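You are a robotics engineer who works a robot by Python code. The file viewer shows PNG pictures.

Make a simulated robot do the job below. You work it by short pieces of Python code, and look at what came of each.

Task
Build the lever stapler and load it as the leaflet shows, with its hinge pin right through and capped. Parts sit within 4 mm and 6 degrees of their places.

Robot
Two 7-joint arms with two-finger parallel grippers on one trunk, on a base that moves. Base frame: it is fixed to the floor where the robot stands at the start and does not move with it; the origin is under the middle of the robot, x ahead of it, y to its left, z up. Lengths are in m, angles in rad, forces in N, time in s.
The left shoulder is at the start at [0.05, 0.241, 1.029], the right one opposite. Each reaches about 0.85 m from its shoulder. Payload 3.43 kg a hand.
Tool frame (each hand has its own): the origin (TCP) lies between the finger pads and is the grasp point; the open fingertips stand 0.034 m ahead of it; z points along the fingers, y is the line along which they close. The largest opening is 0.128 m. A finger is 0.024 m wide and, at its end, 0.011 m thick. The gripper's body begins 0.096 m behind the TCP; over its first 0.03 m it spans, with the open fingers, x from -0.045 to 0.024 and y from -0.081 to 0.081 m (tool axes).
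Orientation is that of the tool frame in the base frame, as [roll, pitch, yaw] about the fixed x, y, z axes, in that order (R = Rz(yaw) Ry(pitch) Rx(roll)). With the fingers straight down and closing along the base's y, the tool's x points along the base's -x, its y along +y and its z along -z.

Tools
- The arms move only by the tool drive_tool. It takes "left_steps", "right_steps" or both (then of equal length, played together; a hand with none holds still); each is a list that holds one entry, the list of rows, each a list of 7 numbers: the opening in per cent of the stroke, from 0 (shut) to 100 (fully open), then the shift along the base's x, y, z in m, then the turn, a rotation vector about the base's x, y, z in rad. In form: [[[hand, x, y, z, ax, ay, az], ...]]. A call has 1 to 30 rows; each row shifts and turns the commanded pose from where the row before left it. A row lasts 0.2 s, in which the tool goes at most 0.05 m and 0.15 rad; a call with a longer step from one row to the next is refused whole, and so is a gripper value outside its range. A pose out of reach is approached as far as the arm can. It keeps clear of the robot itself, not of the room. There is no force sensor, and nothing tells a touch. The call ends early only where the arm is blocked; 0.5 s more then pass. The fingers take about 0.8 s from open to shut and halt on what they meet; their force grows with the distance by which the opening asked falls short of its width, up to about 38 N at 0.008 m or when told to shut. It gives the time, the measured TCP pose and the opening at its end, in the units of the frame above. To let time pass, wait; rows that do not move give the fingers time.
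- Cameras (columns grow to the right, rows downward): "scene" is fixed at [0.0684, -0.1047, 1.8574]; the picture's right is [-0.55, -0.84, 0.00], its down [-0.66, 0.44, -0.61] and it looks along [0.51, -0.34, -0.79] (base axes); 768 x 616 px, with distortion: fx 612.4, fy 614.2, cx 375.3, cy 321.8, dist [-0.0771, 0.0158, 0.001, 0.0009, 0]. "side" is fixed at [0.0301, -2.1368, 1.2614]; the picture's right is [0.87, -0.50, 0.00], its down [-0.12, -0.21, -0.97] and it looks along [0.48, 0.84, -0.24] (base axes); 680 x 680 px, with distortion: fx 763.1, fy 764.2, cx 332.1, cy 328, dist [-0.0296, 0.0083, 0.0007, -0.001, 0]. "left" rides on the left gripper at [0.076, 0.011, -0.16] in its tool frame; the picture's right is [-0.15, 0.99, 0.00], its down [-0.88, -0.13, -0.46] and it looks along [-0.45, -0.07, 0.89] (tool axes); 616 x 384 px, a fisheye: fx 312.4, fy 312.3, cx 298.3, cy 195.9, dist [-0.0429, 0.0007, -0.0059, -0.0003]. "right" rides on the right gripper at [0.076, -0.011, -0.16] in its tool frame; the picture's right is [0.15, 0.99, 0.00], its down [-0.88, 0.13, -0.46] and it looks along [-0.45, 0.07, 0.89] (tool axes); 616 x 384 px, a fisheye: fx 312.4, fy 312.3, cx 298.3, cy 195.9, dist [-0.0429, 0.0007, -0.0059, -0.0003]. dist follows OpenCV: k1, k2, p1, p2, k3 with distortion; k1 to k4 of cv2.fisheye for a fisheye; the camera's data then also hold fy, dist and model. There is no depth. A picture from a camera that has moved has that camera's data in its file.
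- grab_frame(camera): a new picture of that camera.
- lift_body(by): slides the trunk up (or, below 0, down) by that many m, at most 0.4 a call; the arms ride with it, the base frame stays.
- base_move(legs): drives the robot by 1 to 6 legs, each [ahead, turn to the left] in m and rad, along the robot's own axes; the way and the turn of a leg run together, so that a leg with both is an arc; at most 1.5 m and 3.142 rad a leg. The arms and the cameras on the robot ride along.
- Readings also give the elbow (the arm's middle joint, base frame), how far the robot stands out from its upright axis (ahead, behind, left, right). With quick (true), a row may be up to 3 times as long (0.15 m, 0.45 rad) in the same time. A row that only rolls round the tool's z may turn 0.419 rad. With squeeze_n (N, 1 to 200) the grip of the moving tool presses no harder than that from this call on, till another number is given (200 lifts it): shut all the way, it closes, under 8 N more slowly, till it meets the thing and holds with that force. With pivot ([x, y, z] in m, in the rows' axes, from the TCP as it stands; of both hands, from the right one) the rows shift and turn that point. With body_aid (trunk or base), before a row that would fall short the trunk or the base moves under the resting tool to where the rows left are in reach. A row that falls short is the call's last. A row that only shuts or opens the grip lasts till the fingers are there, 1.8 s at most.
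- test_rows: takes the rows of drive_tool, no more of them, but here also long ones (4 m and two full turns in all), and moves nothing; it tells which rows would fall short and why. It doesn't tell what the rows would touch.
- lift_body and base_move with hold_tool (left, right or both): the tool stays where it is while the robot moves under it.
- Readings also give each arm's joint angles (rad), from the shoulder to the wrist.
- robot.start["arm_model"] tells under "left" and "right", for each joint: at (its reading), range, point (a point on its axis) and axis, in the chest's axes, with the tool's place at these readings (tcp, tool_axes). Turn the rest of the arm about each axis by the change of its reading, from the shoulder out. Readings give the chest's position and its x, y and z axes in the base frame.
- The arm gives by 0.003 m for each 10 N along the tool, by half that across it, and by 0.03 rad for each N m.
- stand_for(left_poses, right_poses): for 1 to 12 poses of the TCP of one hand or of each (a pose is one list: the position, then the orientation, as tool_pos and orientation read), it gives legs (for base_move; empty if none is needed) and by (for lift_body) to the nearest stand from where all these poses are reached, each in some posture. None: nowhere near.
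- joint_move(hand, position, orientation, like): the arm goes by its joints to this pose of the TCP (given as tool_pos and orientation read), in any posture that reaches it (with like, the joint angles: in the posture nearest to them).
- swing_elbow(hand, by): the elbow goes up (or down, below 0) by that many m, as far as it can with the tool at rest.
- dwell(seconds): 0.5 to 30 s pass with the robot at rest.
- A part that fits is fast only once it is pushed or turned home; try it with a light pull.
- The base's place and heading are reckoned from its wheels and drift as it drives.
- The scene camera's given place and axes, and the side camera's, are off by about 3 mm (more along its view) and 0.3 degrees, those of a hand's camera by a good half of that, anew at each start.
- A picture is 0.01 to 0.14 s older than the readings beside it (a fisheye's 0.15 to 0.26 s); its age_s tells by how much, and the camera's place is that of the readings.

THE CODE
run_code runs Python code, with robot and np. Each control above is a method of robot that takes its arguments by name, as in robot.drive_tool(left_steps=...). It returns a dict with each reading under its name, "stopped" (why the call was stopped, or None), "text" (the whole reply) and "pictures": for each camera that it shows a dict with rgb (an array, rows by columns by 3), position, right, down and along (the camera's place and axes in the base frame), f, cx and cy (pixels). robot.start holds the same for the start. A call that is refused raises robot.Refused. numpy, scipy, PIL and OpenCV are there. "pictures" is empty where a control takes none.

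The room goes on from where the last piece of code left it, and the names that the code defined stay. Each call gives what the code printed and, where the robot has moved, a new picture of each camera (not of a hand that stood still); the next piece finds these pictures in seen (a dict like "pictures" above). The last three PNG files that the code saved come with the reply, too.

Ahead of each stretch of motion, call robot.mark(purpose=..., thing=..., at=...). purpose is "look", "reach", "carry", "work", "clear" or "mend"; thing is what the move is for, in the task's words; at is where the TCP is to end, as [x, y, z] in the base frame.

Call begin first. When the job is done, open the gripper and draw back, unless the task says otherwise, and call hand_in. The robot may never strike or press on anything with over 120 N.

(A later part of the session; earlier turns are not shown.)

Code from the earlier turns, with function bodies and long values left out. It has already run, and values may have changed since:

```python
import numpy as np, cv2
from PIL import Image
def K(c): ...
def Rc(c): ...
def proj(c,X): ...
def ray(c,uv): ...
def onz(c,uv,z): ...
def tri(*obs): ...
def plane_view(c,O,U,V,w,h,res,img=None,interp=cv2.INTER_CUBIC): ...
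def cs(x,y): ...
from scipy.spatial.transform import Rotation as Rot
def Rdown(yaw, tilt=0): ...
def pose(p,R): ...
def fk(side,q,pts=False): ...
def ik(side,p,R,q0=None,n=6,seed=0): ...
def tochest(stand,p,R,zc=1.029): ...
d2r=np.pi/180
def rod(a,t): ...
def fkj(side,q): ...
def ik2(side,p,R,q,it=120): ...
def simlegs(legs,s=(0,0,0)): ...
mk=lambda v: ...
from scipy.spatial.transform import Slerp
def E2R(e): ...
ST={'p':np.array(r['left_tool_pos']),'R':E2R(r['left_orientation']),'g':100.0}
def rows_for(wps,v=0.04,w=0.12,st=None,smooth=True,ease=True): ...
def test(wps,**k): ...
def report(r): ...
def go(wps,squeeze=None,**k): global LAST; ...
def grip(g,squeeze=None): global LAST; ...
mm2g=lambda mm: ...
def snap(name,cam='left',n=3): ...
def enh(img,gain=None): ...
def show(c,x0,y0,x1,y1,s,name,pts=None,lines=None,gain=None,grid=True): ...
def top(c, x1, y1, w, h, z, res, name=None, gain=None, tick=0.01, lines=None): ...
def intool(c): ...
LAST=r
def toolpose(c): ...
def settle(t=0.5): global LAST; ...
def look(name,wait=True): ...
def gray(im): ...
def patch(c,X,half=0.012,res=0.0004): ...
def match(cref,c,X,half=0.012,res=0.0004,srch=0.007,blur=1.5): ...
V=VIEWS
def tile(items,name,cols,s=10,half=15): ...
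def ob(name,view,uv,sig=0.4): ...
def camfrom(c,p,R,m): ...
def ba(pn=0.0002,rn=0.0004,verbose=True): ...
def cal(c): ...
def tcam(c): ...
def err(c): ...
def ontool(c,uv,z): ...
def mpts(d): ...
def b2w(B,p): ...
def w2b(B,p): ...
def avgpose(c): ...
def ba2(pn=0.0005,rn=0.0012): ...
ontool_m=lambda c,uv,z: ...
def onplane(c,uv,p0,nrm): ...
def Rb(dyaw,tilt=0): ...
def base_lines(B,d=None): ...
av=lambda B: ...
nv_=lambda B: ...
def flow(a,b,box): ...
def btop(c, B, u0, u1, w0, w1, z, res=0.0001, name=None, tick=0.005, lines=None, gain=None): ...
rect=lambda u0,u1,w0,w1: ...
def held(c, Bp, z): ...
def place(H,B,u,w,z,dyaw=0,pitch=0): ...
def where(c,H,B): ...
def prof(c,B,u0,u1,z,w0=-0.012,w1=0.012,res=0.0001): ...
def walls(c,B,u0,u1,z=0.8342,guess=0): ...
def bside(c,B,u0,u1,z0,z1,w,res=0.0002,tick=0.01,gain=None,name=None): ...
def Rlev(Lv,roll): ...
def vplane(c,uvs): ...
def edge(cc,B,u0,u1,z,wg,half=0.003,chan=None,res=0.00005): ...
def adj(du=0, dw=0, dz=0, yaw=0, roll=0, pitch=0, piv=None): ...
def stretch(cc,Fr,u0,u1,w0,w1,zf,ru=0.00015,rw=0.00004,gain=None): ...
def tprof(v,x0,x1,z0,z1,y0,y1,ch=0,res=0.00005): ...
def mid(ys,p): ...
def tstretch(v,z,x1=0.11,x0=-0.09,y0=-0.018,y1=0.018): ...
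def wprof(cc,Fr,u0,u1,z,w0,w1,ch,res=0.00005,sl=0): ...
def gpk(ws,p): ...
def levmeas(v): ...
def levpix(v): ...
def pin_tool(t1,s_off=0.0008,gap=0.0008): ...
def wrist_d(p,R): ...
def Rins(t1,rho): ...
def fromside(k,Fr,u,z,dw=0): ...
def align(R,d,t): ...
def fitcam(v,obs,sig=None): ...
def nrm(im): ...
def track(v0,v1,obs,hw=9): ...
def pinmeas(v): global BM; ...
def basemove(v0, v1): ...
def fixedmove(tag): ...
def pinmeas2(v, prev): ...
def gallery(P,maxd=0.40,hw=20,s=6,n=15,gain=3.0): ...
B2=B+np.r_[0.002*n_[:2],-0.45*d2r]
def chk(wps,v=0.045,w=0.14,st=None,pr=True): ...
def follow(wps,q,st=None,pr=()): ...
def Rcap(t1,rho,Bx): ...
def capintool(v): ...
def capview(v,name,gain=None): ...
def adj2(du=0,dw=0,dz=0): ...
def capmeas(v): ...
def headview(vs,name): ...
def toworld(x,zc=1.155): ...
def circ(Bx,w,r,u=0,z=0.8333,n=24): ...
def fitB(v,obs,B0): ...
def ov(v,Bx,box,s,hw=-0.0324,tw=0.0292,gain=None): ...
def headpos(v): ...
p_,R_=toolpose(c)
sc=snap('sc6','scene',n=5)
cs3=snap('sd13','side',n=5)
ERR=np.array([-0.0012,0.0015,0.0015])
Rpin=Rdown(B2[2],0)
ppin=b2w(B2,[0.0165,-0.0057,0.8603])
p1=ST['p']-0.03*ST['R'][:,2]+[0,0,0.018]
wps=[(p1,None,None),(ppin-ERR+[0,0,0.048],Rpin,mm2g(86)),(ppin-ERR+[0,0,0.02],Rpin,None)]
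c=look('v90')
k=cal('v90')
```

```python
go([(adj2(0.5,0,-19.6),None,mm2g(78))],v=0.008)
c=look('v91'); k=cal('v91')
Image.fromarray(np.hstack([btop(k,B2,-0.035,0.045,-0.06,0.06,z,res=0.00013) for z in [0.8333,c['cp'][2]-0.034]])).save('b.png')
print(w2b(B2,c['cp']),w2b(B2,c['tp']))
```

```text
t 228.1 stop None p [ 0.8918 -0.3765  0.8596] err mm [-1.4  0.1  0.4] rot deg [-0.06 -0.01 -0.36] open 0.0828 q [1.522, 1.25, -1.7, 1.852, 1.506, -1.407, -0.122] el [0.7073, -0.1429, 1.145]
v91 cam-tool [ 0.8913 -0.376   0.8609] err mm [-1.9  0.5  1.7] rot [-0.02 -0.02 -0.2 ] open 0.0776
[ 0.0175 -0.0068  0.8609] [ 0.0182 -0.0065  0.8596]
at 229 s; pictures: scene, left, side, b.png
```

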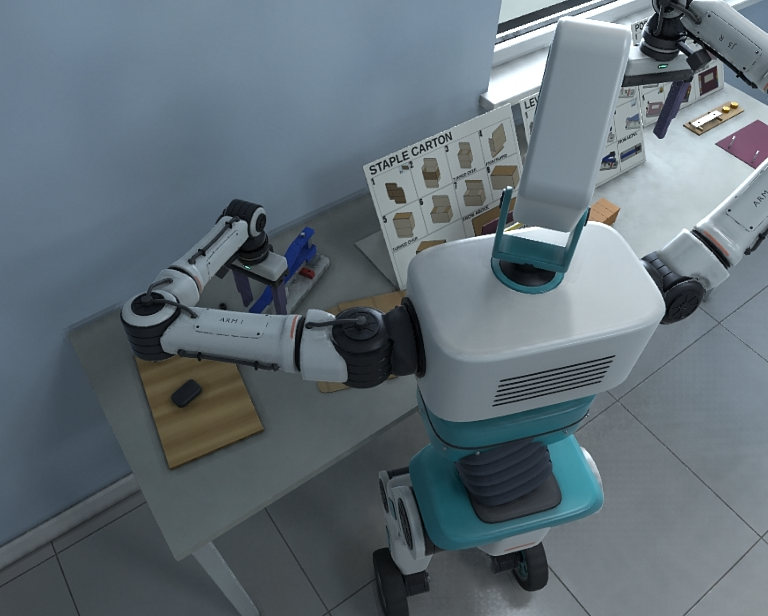

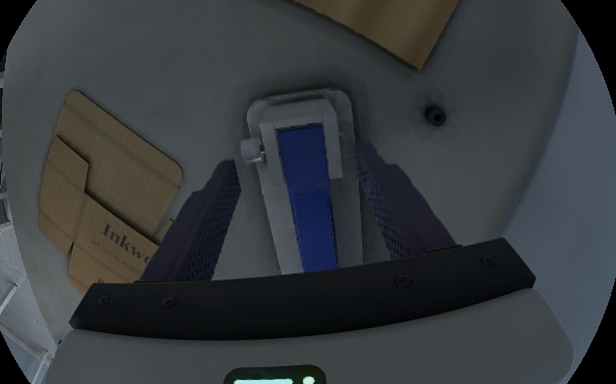

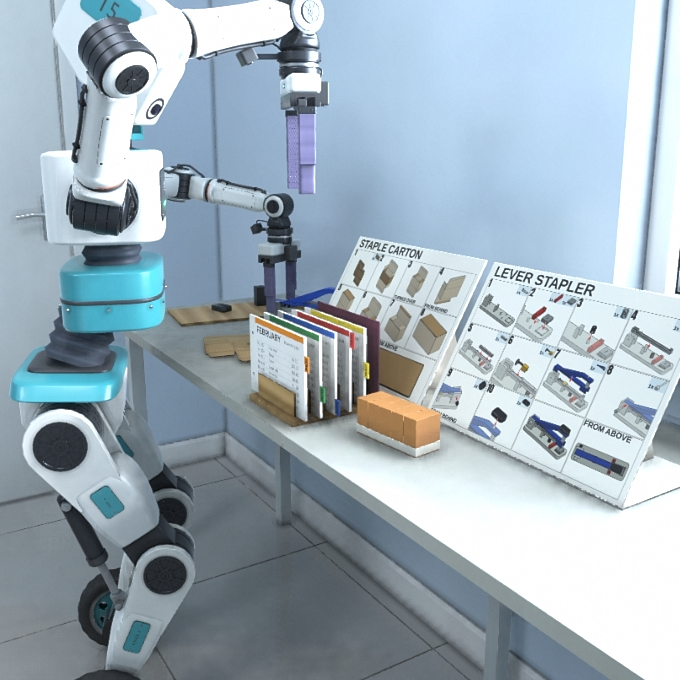

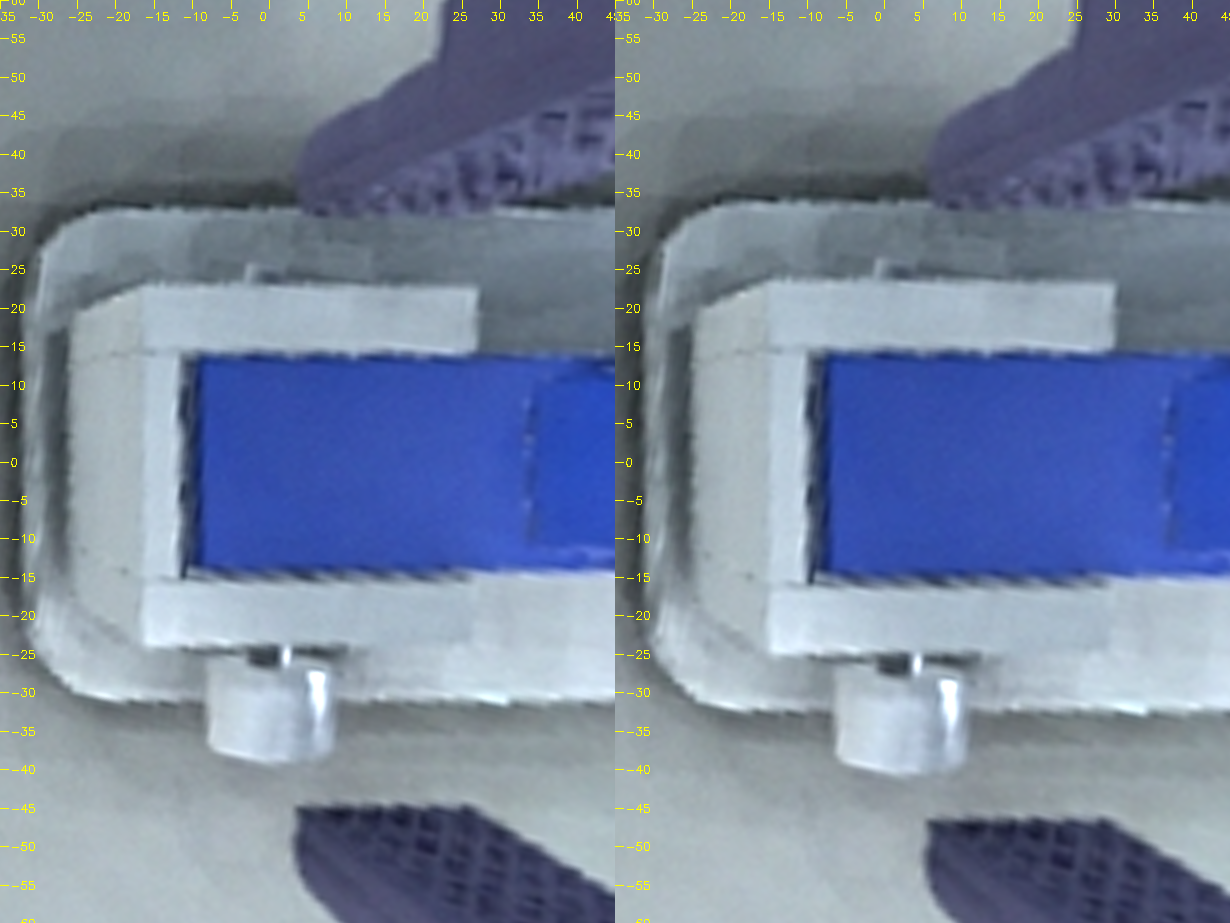

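```python
robot.mark(purpose='mend', thing='hinge pin', at=[float(x) for x in ST['p']] if isinstance(ST,dict) and 'p' in ST else [0.894,-0.376,0.860])
r=grip(0,squeeze=25)
print(ST)
look('v92',wait=0.5)
```

```text
t 233.8 stop None p [ 0.8924 -0.3753  0.8598] err mm [-0.8  1.3  0.6] rot deg [-0.07  0.   -0.01] open 0.0531 q [1.522, 1.25, -1.698, 1.848, 1.508, -1.407, -0.119] el [0.7073, -0.1429, 1.145]
{'p': array([ 0.8932, -0.3766,  0.8592]), 'R': array([[-0.4648,  0.8854,  0.    ],
       [ 0.8854,  0.4648,  0.    ],
       [ 0.    ,  0.    , -1.    ]]), 'g': 0.0}
v92 cam-tool [ 0.8934 -0.3761  0.8606] err mm [0.2 0.5 1.4] rot [-0.03 -0.08  0.02] open 0.0531
at 236 s; pictures: scene, left, side
```

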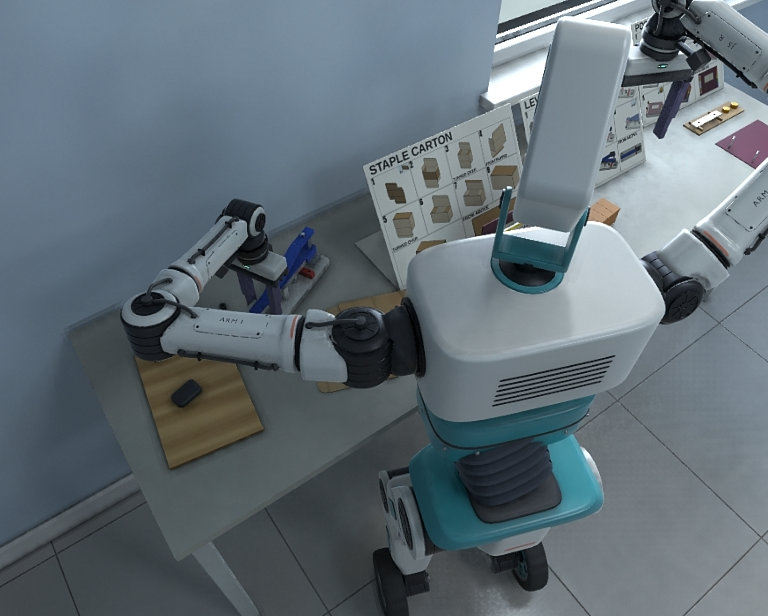

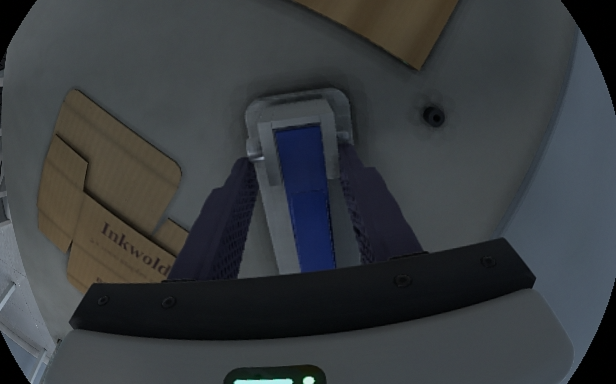

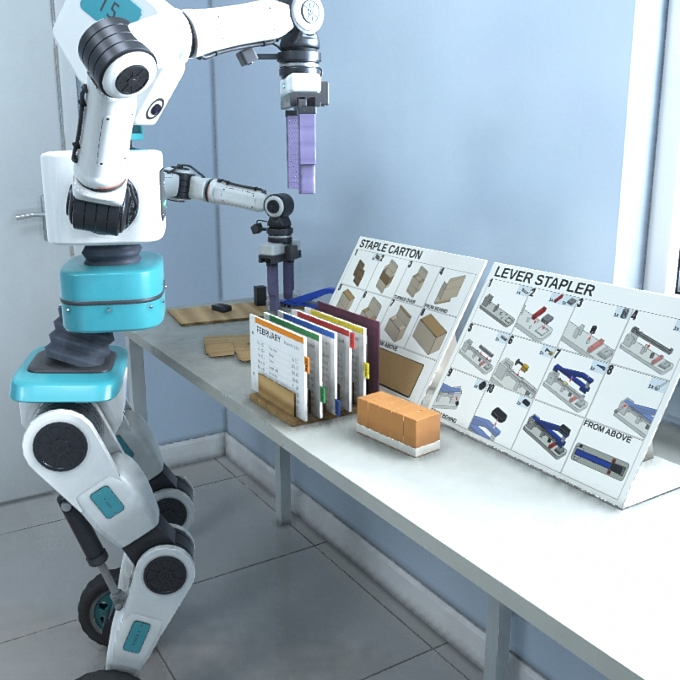

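```python
a=btop(cal('v91'),B2,-0.045,0.035,-0.05,0.05,0.833,res=0.00015,gain=2.5)
b=btop(cal('v92'),B2,-0.045,0.035,-0.05,0.05,0.833,res=0.00015,gain=2.5)
Image.fromarray(np.hstack([a,b])).save('a.png')
Pc=b2w(B2,[0.0045,0.1075,0.790]); print(Pc)
Image.fromarray(gallery(Pc,0.45,20,6,n=5)).save('b.png')
print(list(V.keys())[-12:])
```

```text
[ 0.9864 -0.3114  0.79  ]
v5 0.21 [451.  41.] el 62 az -151
v79 0.241 [323. 247.] el 69 az 137
v44 0.244 [170. 183.] el 57 az 151
v52 0.246 [415. 185.] el 59 az -58
v53 0.247 [415. 185.] el 59 az -58
['v83', 'v84', 'v85', 'v86', 'v87', 'v88', 'v89', 'sc6', 'sd13', 'v90', 'v91', 'v92']
at 236 s; pictures: a.png, t.png, b.png
```

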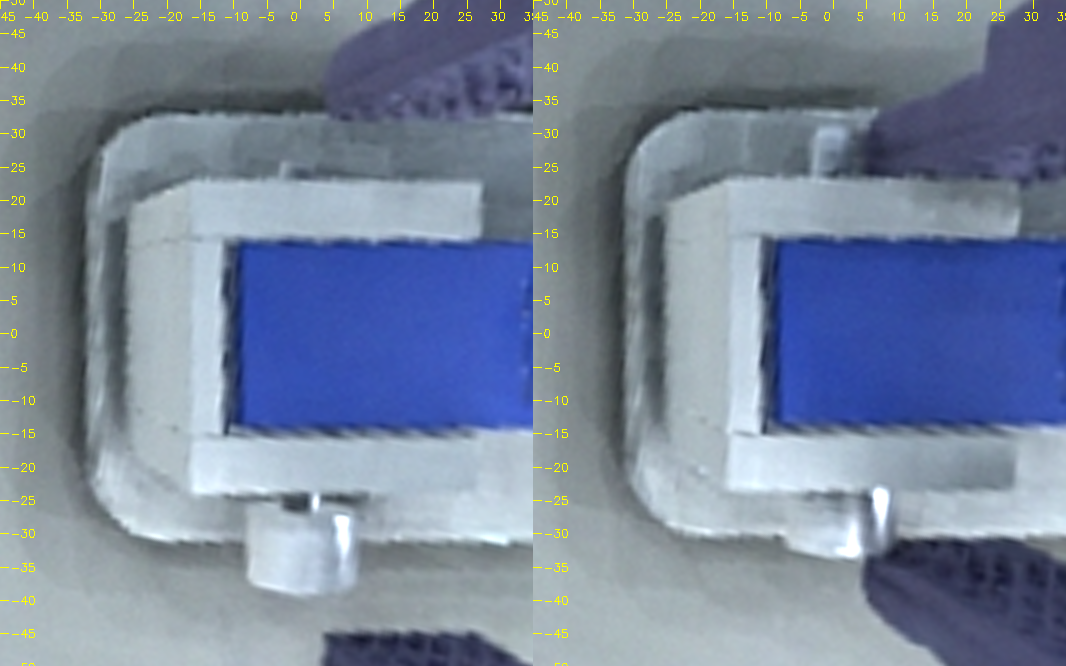

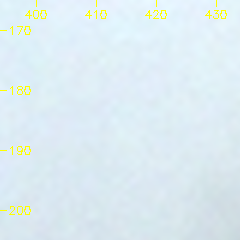

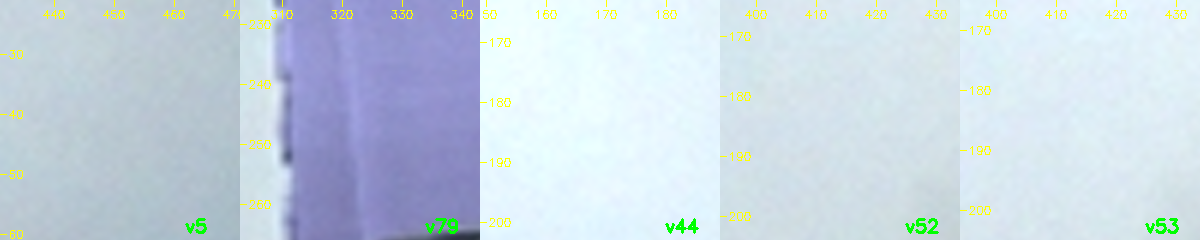

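```python
sc7=snap('sc7','scene',n=6)
sd14=snap('sd14','side',n=4)
ims=[]
for v in ['v90','v91','v92']:
    k=cal(v); uv=proj(k,Pc)[0]; d_=k['position']-Pc
    print(v,uv,np.linalg.norm(d_),np.arcsin(d_[2]/np.linalg.norm(d_))/d2r,np.arctan2(d_[1],d_[0])/d2r)
    x0,y0=int(uv[0])-20,int(uv[1])-20
    ims.append(show(V[v],x0,y0,x0+40,y0+40,10,'t.png',gain=5))
Image.fromarray(np.hstack(ims)).save('a.png')
uv=proj(sc7,Pc)[0]; x0,y0=int(uv[0])-20,int(uv[1])-20
i1=show(sc7,x0,y0,x0+40,y0+40,12,'t.png',gain=3)
uv=proj(sd14,Pc)[0]; x0,y0=int(uv[0])-20,int(uv[1])-20
i2=show(sd14,x0,y0,x0+40,y0+40,12,'t.png',gain=1.5)
Image.fromarray(np.hstack([i1,i2])).save('b.png')
```

```text
v90 [424.9604 112.4376] 0.27462965545071255 64.34466144954962 175.45832991795749
v91 [434.7401 116.6429] 0.2576725615620503 62.44986644837437 176.2858945658446
v92 [432.8322 116.1267] 0.25653340795074936 62.74647659105588 176.2785930025085
at 243 s; pictures: a.png, t.png, b.png
```

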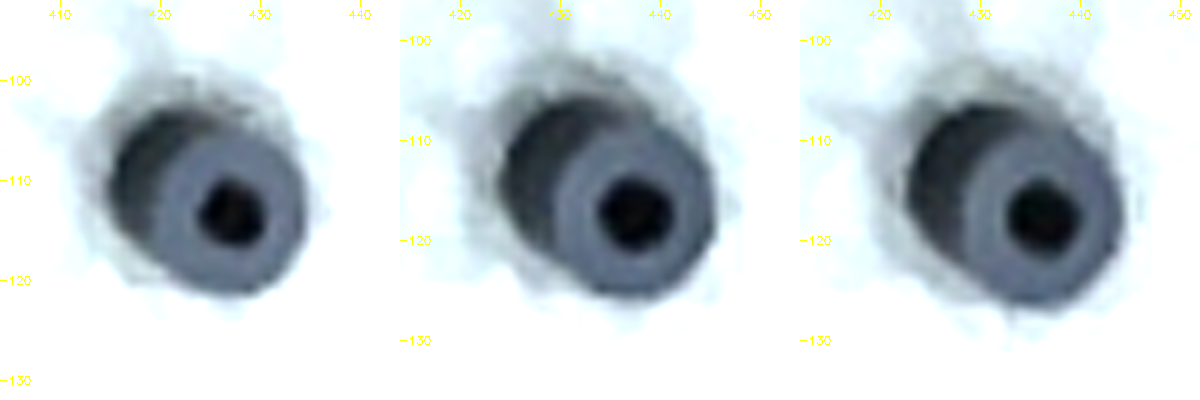

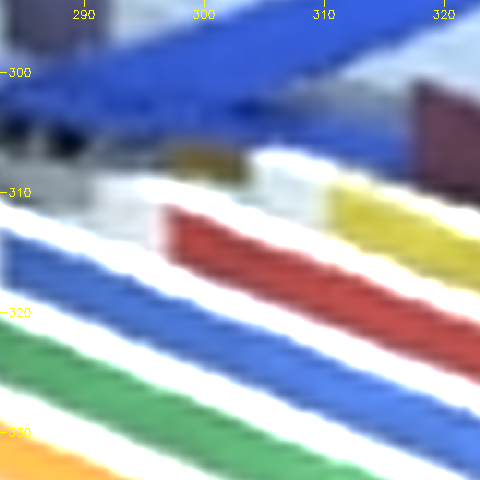

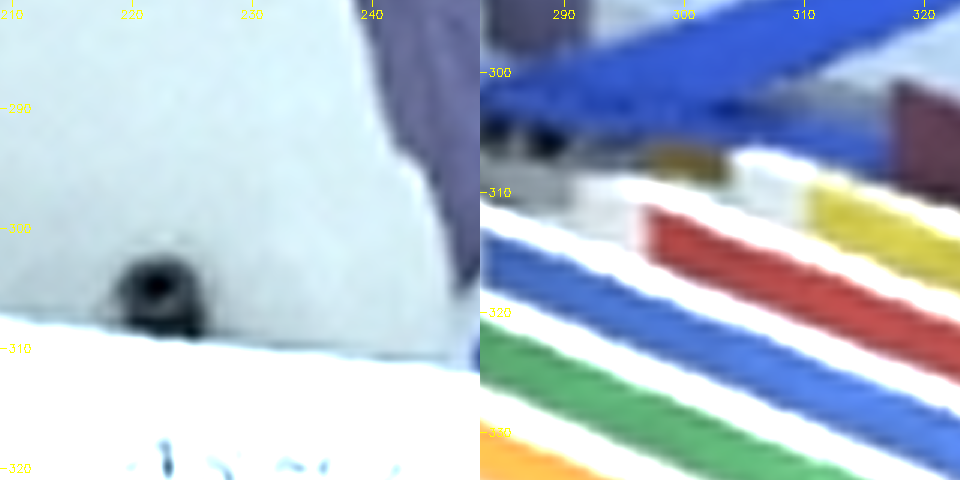

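```python
obs=[(cal('v90'),(427.1,113.3)),(cal('v91'),(437.4,117.1)),(cal('v92'),(436.3,117.5))]
for k,uv in obs: print(onz(k,uv,0.7935), w2b(B2,onz(k,uv,0.7935)))
print(onz(sc7,(222.1,304.7),0.7935))
print(tri(*obs,(sc7,(222.1,304.7))))
am=robot.start['arm_model']['left']
for j in (am['joints'] if 'joints' in am else am): 
    print(j if not isinstance(j,dict) else j['range'])
q0=np.array(LAST['left_joints']) if 'left_joints' in LAST else None
print([k for k in LAST.keys()])
```

```text
[ 0.9869 -0.3111  0.7935] [0.0045 0.1081 0.7935]
[ 0.987  -0.3106  0.7935] [0.0041 0.1084 0.7935]
[ 0.988  -0.311   0.7935] [0.0049 0.1091 0.7935]
[ 0.9846 -0.2937  0.7935]
(array([ 1.0038, -0.3086,  0.7648]), [array([ 3.8, -2.2]), array([ 2.6, -2.2]), array([ 2. , -3.1]), array([ 4.8, -0.2])])
at
range
point
axis
slides
tcp
tool_axes
['stopped', 'text', 't', 'left_tool_pos', 'left_orientation', 'left_opening', 'left_joint angles', 'left_elbow', 'right_tool_pos', 'right_orientation', 'right_opening', 'right_joint angles', 'right_elbow', 'trunk travel left (down, up)', 'robot x, y, heading', 'stands out', 'chest position', 'chest axes', 'pictures']
at 243 s; pictures: none, as the robot has not moved
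```

```python
print(np.round(am['range'],2))
q0=np.array(LAST['left_joint angles'])
CAP=np.array([0.9873,-0.3109,0.781])
def pick_pose(h,t,gap=0.003,xo=0.007,C=CAP):
    # the cap's axis passes the fingertip edge at tool x = xo ; lowest finger corner is gap above the table
    R=Rdown(h*d2r,t*d2r)
    tip=np.array([xo,0,0.034]); low=min((R@np.array([x,0,0.034]))[2] for x in (-0.012,0.012))
    p=np.zeros(3); p[:2]=C[:2]-(R@tip)[:2]; p[2]=C[2]+gap-low
    return p,R
for h,t in [(-62,-10),(-62,-20),(-45,-15),(-30,-10),(-30,-20),(-75,-20),(-90,-20)]:
    p,R=pick_pose(h,t)
    up=ST['p']+[0,0,0.05]
    Rs=Rdown(-30*d2r,50*d2r); ps=CAP+[0,0,0.006]-Rs@np.array([0.012,0,0.034])
    wps=[(up,None,None),(p-R[:,2]*0.05,R,None),(p,R,None),(p+[0,0,0.02],R,None),(ps,Rs,None)]
    print(h,t,p); chk(wps)
    for o in follow(wps,q0)[2:]: print('   ',o)
```

```text
[[-1.15  2.97]
 [-0.4   2.57]
 [-2.57  2.57]
 [ 0.03  2.51]
 [-2.86  2.86]
 [-2.01  2.01]
 [-3.    3.  ]]
-62 -10 [ 0.9933 -0.3222  0.8196]
15 rows; wrist 0.396 0.519 | every row is in reach
    (np.float64(0.0), np.float64(0.53), array([ 1.55,  0.96, -1.87,  1.2 ,  1.59, -1.43, -0.47]))
    (np.float64(0.0), np.float64(0.54), array([ 1.59,  0.97, -1.86,  1.23,  1.6 , -1.47, -0.46]))
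    (np.float64(0.0), np.float64(0.61), array([ 1.33,  1.63, -1.95,  1.85,  0.68, -0.14,  0.78]))
-62 -20 [ 0.9958 -0.327   0.8201]
16 rows; wrist 0.396 0.543 | every row is in reach
    (np.float64(0.0), np.float64(0.43), array([ 1.57,  0.79, -1.98,  1.05,  1.62, -1.53, -0.47]))
    (np.float64(0.0), np.float64(0.44), array([ 1.61,  0.8 , -1.98,  1.07,  1.62, -1.57, -0.47]))
    (np.float64(0.0), np.float64(0.51), array([ 1.35,  1.63, -1.97,  1.85,  0.69, -0.14,  0.77]))
-45 -15 [ 0.9983 -0.3219  0.8199]
15 rows; wrist 0.396 0.55 | every row is in reach
    (np.float64(0.0), np.float64(0.46), array([ 1.55,  0.84, -1.93,  1.  ,  1.69, -1.5 , -0.27]))
    (np.float64(0.0), np.float64(0.47), array([ 1.6 ,  0.85, -1.93,  1.03,  1.7 , -1.54, -0.27]))
    (np.float64(0.0), np.float64(0.55), array([ 1.35,  1.63, -1.97,  1.85,  0.69, -0.14,  0.77]))
-30 -10 [ 0.9984 -0.3173  0.8196]
16 rows; wrist 0.397 0.544 | every row is in reach
    (np.float64(0.0), np.float64(0.5), array([ 1.54,  0.92, -1.87,  1.06,  1.71, -1.45, -0.04]))
    (np.float64(0.0), np.float64(0.52), array([ 1.58,  0.94, -1.87,  1.08,  1.71, -1.49, -0.04]))
    (np.float64(0.0), np.float64(0.6), array([ 1.33,  1.63, -1.96,  1.85,  0.68, -0.14,  0.78]))
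-30 -20 [ 1.0031 -0.32    0.8201]
18 rows; wrist 0.397 0.585 | every row is in reach
    (np.float64(0.0), np.float64(0.36), array([ 1.52,  0.7 , -1.98,  0.7 ,  1.83, -1.6 , -0.19]))
    (np.float64(0.0), np.float64(0.38), array([ 1.57,  0.72, -1.99,  0.74,  1.83, -1.63, -0.17]))
    (np.float64(0.0), np.float64(0.46), array([ 1.36,  1.63, -1.98,  1.85,  0.69, -0.14,  0.77]))
-75 -20 [ 0.992  -0.3285  0.8201]
17 rows; wrist 0.396 0.524 | every row is in reach
    (np.float64(0.0), np.float64(0.46), array([ 1.58,  0.84, -1.96,  1.18,  1.52, -1.5 , -0.59]))
    (np.float64(0.0), np.float64(0.46), array([ 1.62,  0.85, -1.96,  1.21,  1.53, -1.54, -0.59]))
    (np.float64(0.0), np.float64(0.52), array([ 1.33,  1.63, -1.95,  1.85,  0.68, -0.14,  0.78]))
-90 -20 [ 0.9873 -0.3291  0.8201]
20 rows; wrist 0.397 0.498 | every row is in reach
    (np.float64(0.0), np.float64(0.49), array([ 1.58,  0.9 , -1.94,  1.33,  1.42, -1.47, -0.74]))
    (np.float64(0.0), np.float64(0.5), array([ 1.62,  0.92, -1.93,  1.36,  1.43, -1.51, -0.75]))
    (np.float64(0.0), np.float64(0.54), array([ 1.32,  1.63, -1.94,  1.85,  0.68, -0.14,  0.78]))
at 251 s; pictures: scene, side
```

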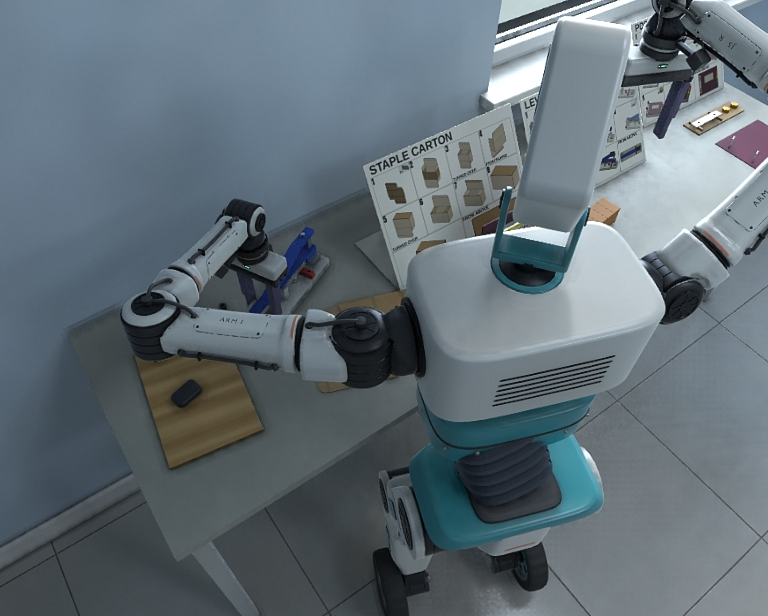

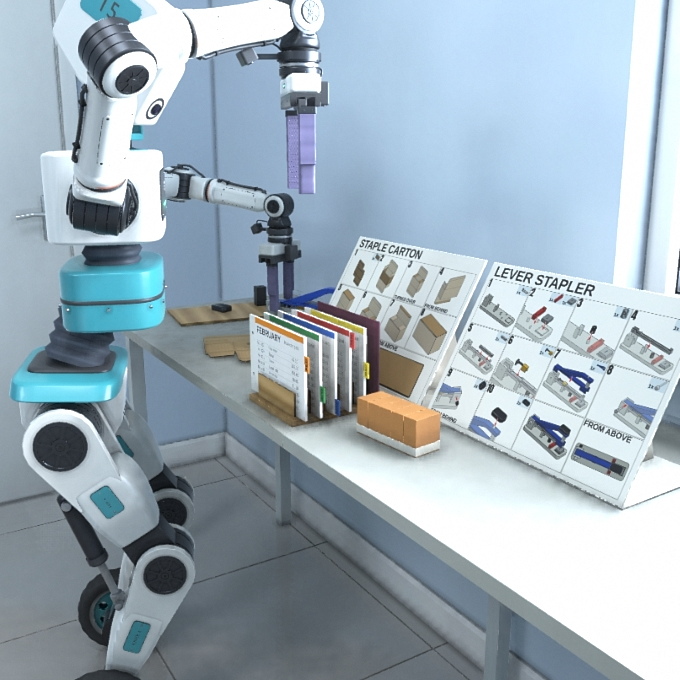

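```python
robot.mark(purpose='clear', thing='hinge pin', at=[0.893,-0.377,0.91])
grip(mm2g(72),squeeze=200)
pP,RP=pick_pose(-62,-17,gap=0.002,xo=0.003)
OFF=np.array([-0.0005,0.001,0.0012])
hov=pP-OFF+np.array([0,0,0.022])
up=ST['p']+[0,0,0.055]
mid=np.array([0.965,-0.335,0.905])
wps=[(up,None,None),(mid,Rdown(-62*d2r,-10*d2r),mm2g(45)),(hov+[0,0,0.02],RP,mm2g(34)),(hov,RP,None)]
chk(wps)
robot.mark(purpose='mend', thing='cap', at=[float(x) for x in pP])
go(wps,v=0.035)
c=look('v93')
k=cal('v93'); uv=proj(k,CAP+[0,0,0.0125])[0]; print(uv)
x0,y0=int(uv[0])-40,int(uv[1])-40
show(c,x0,y0,x0+80,y0+80,8,'a.png',gain=3,pts=[CAP+[0,0,0.0125]]);
```

```text
t 252.4 stop None p [ 0.8914 -0.376   0.8598] err mm [-1.8  0.6  0.6] rot deg [-0.07  0.   -0.01] open 0.072 q [1.522, 1.251, -1.698, 1.854, 1.508, -1.407, -0.115] el [0.7078, -0.1421, 1.1446]
6 rows; wrist 0.397 0.535 | every row is in reach
t 254.5 stop None p [ 0.9919 -0.3236  0.8408] err mm [-1.9 -0.4  1. ] rot deg [-0.03  0.08 -0.06] open 0.0343 q [1.477, 0.881, -1.723, 1.129, 1.48, -1.609, -0.463] el [0.7761, -0.2364, 1.1349]
v93 cam-tool [ 0.9934 -0.3238  0.8417] err mm [-0.4 -0.6  1.9] rot [ 0.07 -0.08  0.  ] open 0.0343
[296.3961 158.3011]
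at 255 s; pictures: scene, left, side, a.png
```

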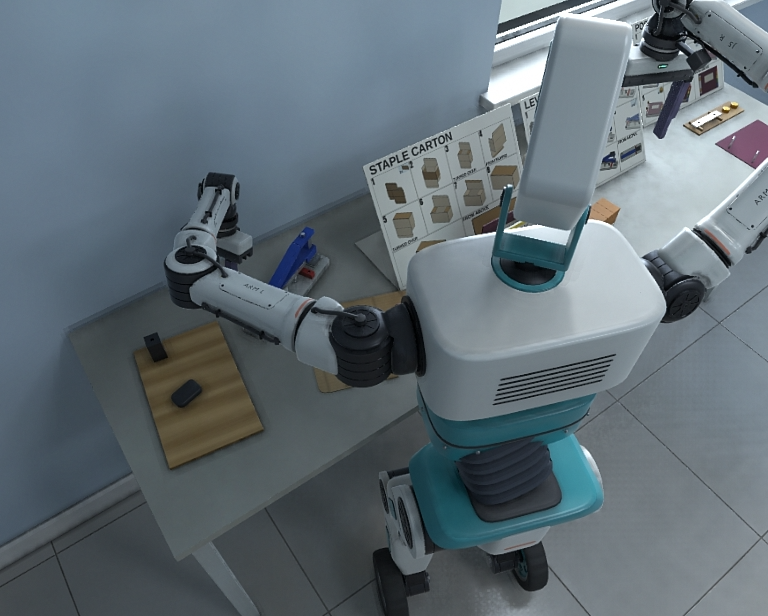

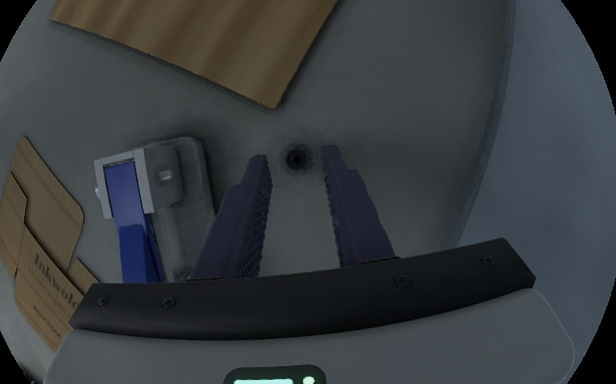

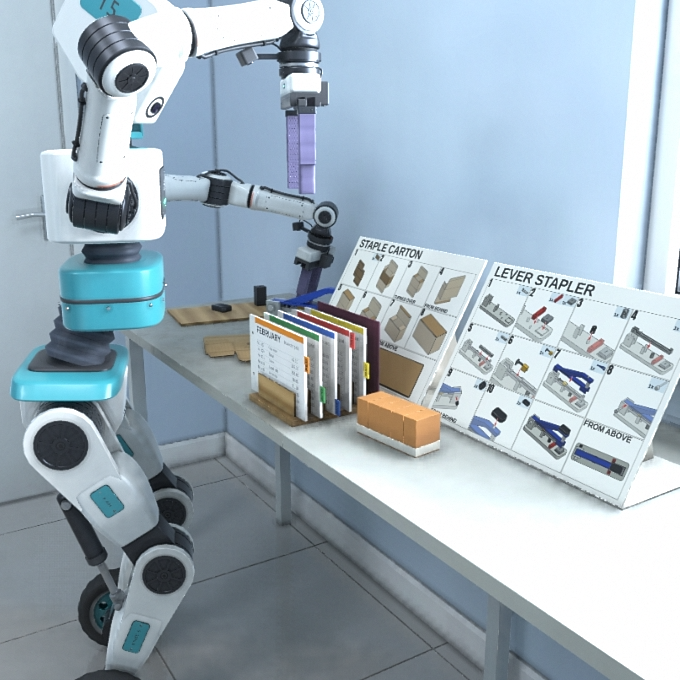

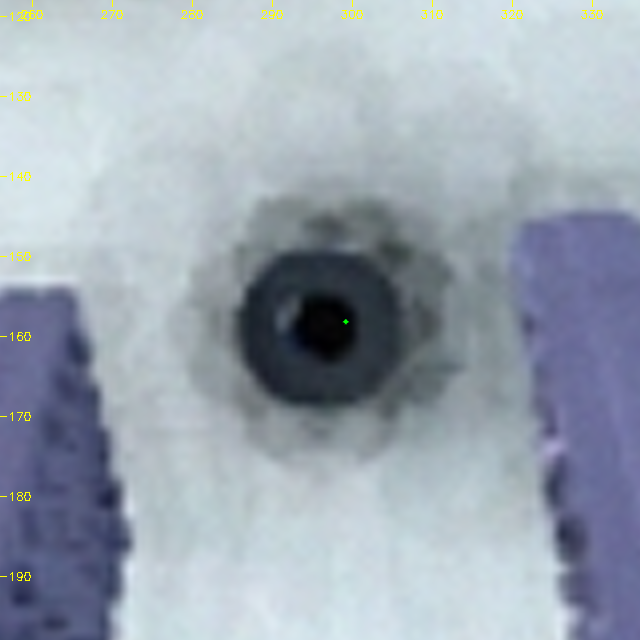

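```python
X,res=tri(*obs,(cal('v93'),(296.0,159.0))); print(X,res)
CAP=np.r_[onz(cal('v93'),(296.0,159.0),0.7935)[:2],0.781]
pP,RP=pick_pose(-62,-17,gap=0.002,xo=0.003,C=CAP)
real=(V['v93']['cp']+V['v93']['tp'])/2
tgt=ST['p']+(pP-real); print(pP,real,tgt)
go([(tgt,None,mm2g(28))],v=0.015)
c=look('v94')
print('low corner',c['cp']+c['cR']@np.array([-0.012,0,0.034]), c['tp']+c['tR']@np.array([-0.012,0,0.034]))
grip(0,squeeze=20)
c=look('v95')
i1=show(cal('v94'),256,125,336,205,7,'t.png',gain=3); i2=show(cal('v95'),256,125,336,205,7,'t.png',gain=3)
Image.fromarray(np.hstack([i1,i2])).save('a.png')
```

```text
[ 0.9872 -0.3111  0.7938] [array([0.4, 0.1]), array([0.1, 0.6]), array([-0.7, -0.3]), array([ 0.1, -0.5])]
[ 0.9932 -0.3228  0.819 ] [ 0.9926 -0.3237  0.8413] [ 0.9944 -0.3223  0.8176]
t 255.9 stop None p [ 0.9928 -0.3227  0.8195] err mm [-1.6 -0.4  1.9] rot deg [ 0.    0.03 -0.08] open 0.0283 q [1.445, 0.876, -1.721, 1.115, 1.471, -1.58, -0.463] el [0.7726, -0.2336, 1.1198]
v94 cam-tool [ 0.9923 -0.3225  0.8204] err mm [-2.1 -0.3  2.8] rot [-0.01 -0.01  0.01] open 0.0283
low corner [ 0.993  -0.3239  0.7843] [ 0.9936 -0.324   0.7837]
t 257.6 stop None p [ 0.9929 -0.3225  0.8198] err mm [-1.5 -0.2  2.2] rot deg [ 0.    0.03 -0.08] open 0.014 q [1.445, 0.876, -1.721, 1.117, 1.471, -1.58, -0.463] el [0.7726, -0.2336, 1.1198]
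v95 cam-tool [ 0.9923 -0.3225  0.8205] err mm [-2.1 -0.3  2.9] rot [-0.01 -0.02  0.02] open 0.014
at 258 s; pictures: scene, left, side, t.png, a.png
```

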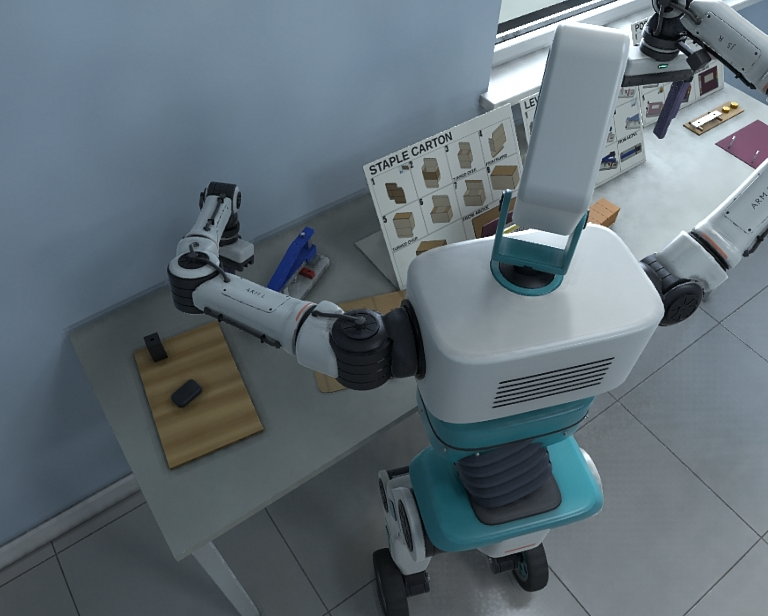

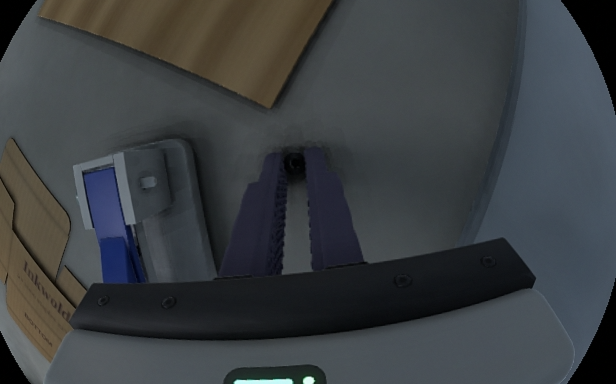

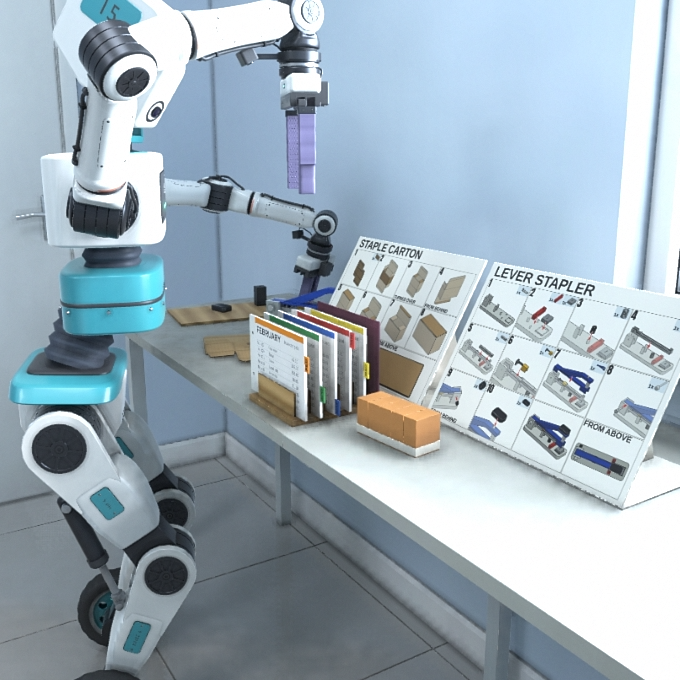

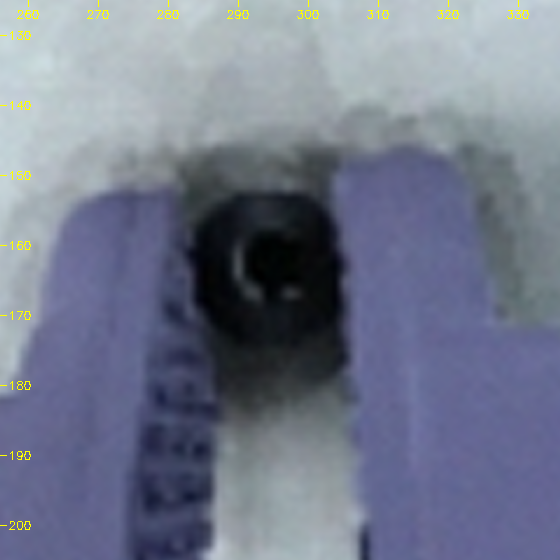

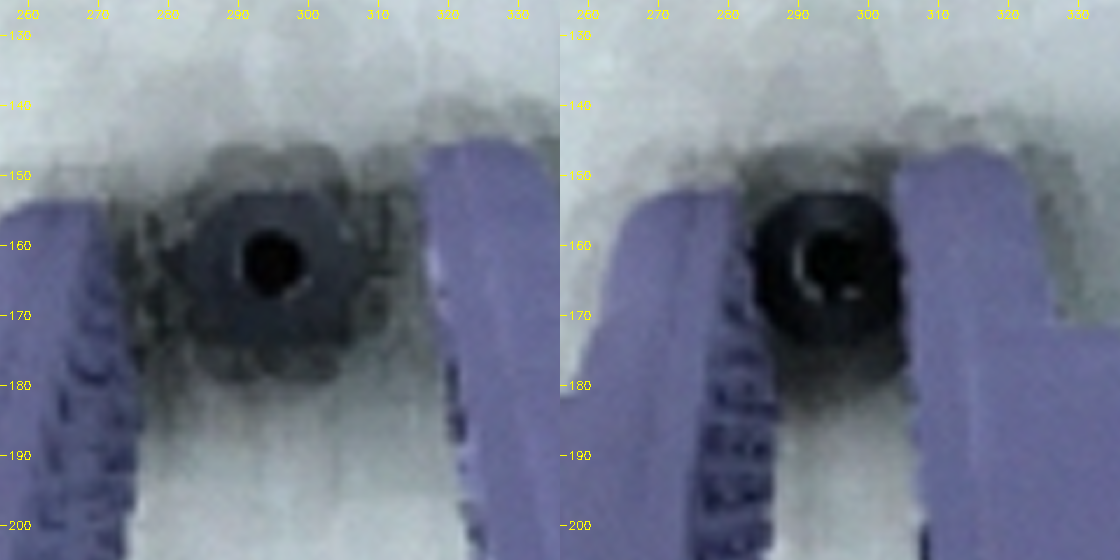

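```python
c=V['v95']; realp=(V['v95']['cp']+V['v95']['tp']+V['v94']['cp']+V['v94']['tp'])/4; realR=c['cR']
cb=realR.T@(CAP-realp); cm=realR.T@np.array([0,0,1.]); cb[1]=0; print(cb,cm)
RS=Rdown(-33*d2r,52*d2r)
m_w=RS@cm; dn=np.array([0,0,-1.]); e=dn-(dn@m_w)*m_w; e/=np.linalg.norm(e)
rim=cb+0.00725*(RS.T@e); print('rim',rim,'mouth dir',m_w,'corner above rim',(RS@(np.array([0.012,0,0.034])-rim))[2])
SET=CAP+np.array([0.003,-0.002,0])
wps=[(ST['p']+[0,0,0.012],None,None)]
sl=Slerp([0,1],Rot.from_matrix([ST['R'],RS]))
for f,h in [(0.33,0.022),(0.66,0.02),(1.0,0.008)]:
    R=sl(f).as_matrix(); wps.append((SET+[0,0,h]-R@rim-np.array([-0.001,0.0005,0.0015]),R,None))
chk(wps,w=0.13)
robot.mark(purpose='mend', thing='cap', at=[float(x) for x in SET-RS@rim])
go(wps,v=0.02,w=0.13)
c=look('v96')
print('rim',c['cp']+c['cR']@rim,c['tp']+c['tR']@rim)
show(cal('v96'),240,110,480,230,4,'a.png',gain=2.5);
```

```text
[0.0004 0.     0.041 ] [ 0.2921  0.0002 -0.9564]
rim [0.0073 0.     0.0431] mouth dir [-0.7828  0.5085  0.3586] corner above rim 0.001891222257878982
12 rows; wrist 0.402 0.533 | every row is in reach
t 261.0 stop None p [ 0.9637 -0.2967  0.8215] err mm [-2.8  1.2  1.7] rot deg [ 0.03 -0.12 -0.21] open 0.0136 q [1.147, 1.669, -1.787, 1.852, 1.143, -0.04, 0.278] el [0.5972, -0.077, 1.1426]
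v96 cam-tool [ 0.9637 -0.2961  0.8225] err mm [-2.8  1.9  2.7] rot [ 0.04  0.1  -0.14] open 0.0136
rim [ 0.9883 -0.3121  0.7902] [ 0.9887 -0.313   0.7889]
at 261 s; pictures: scene, left, side, a.png
```

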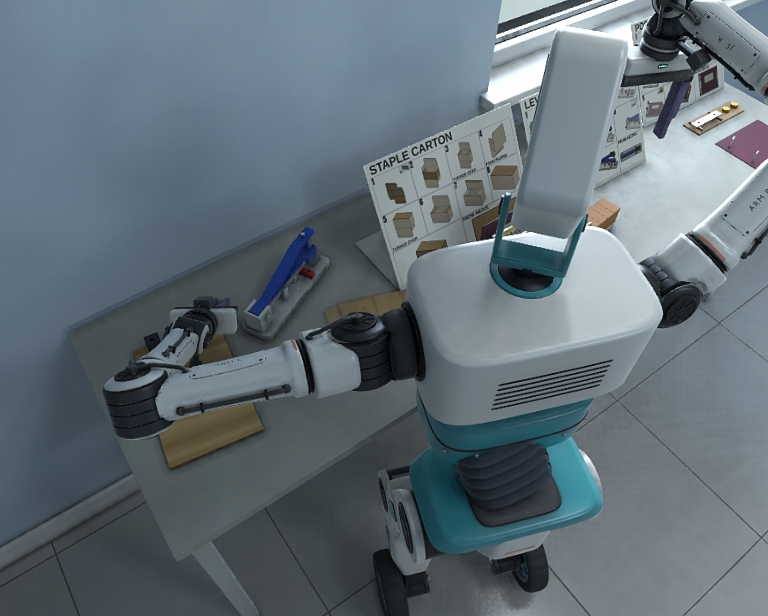

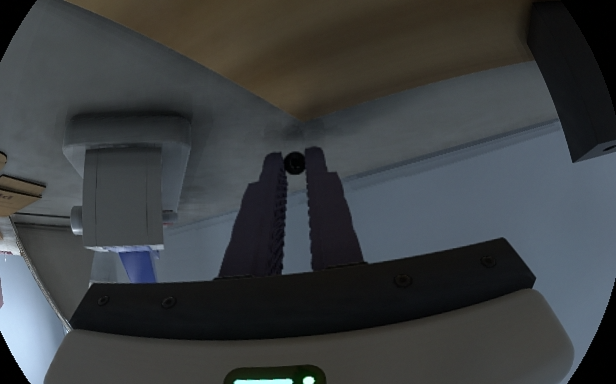

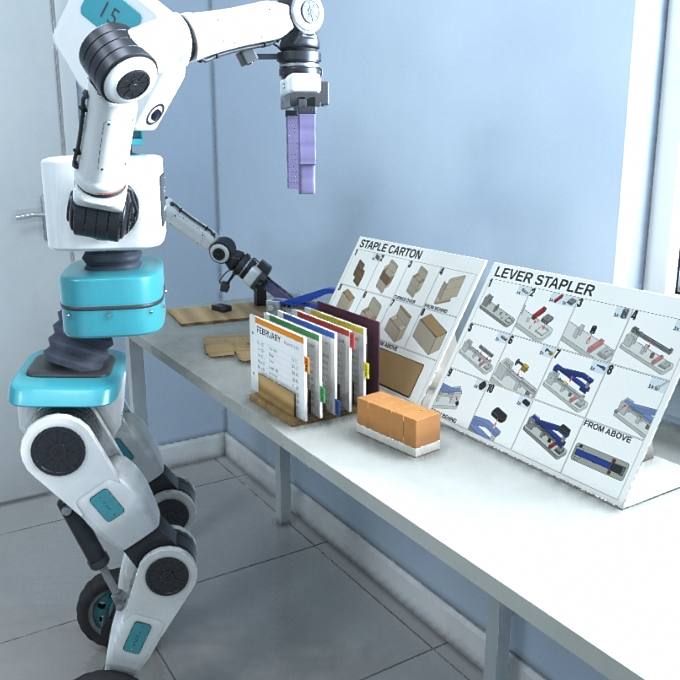

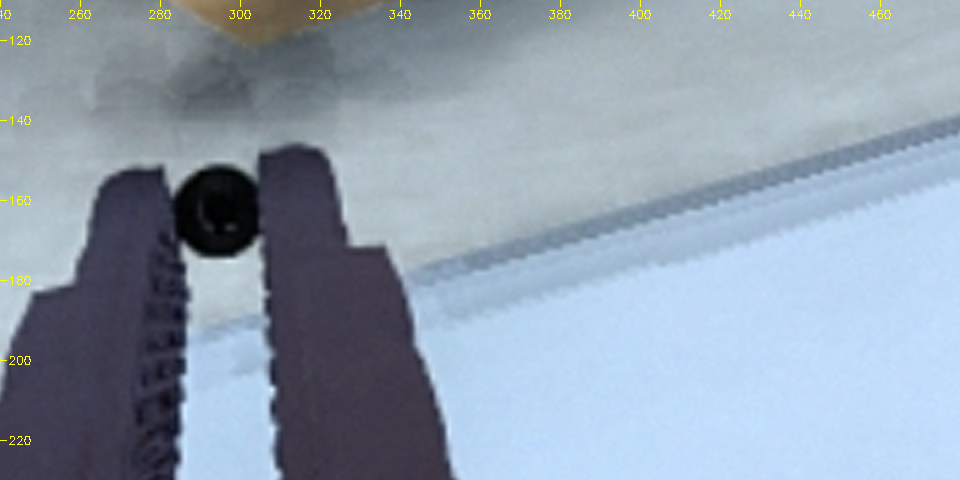

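```python
print('board corner',onz(cal('v96'),(305,121.5),0.7885))
go([(ST['p']+[0,0,-0.0078],None,None)],v=0.004)
c=look('v97')
print('rim',c['cp']+c['cR']@rim,c['tp']+c['tR']@rim)
i1=show(cal('v96'),256,125,336,205,7,'t.png',gain=3); i2=show(cal('v97'),256,125,336,205,7,'t.png',gain=3)
Image.fromarray(np.hstack([i1,i2])).save('a.png')
```

```text
board corner [ 0.9588 -0.28    0.7885]
t 262.6 stop None p [ 0.9637 -0.2964  0.8134] err mm [-2.8  1.5  1.4] rot deg [ 0.03 -0.05 -0.19] open 0.0136 q [1.274, 1.653, -1.927, 1.834, 1.028, -0.033, 0.382] el [0.5995, -0.0777, 1.1393]
v97 cam-tool [ 0.9651 -0.2972  0.8136] err mm [-1.4  0.7  1.6] rot [ 0.11  0.07 -0.13] open 0.0136
rim [ 0.9898 -0.3132  0.7812] [ 0.9884 -0.3127  0.7812]
at 263 s; pictures: scene, left, side, t.png, a.png
```

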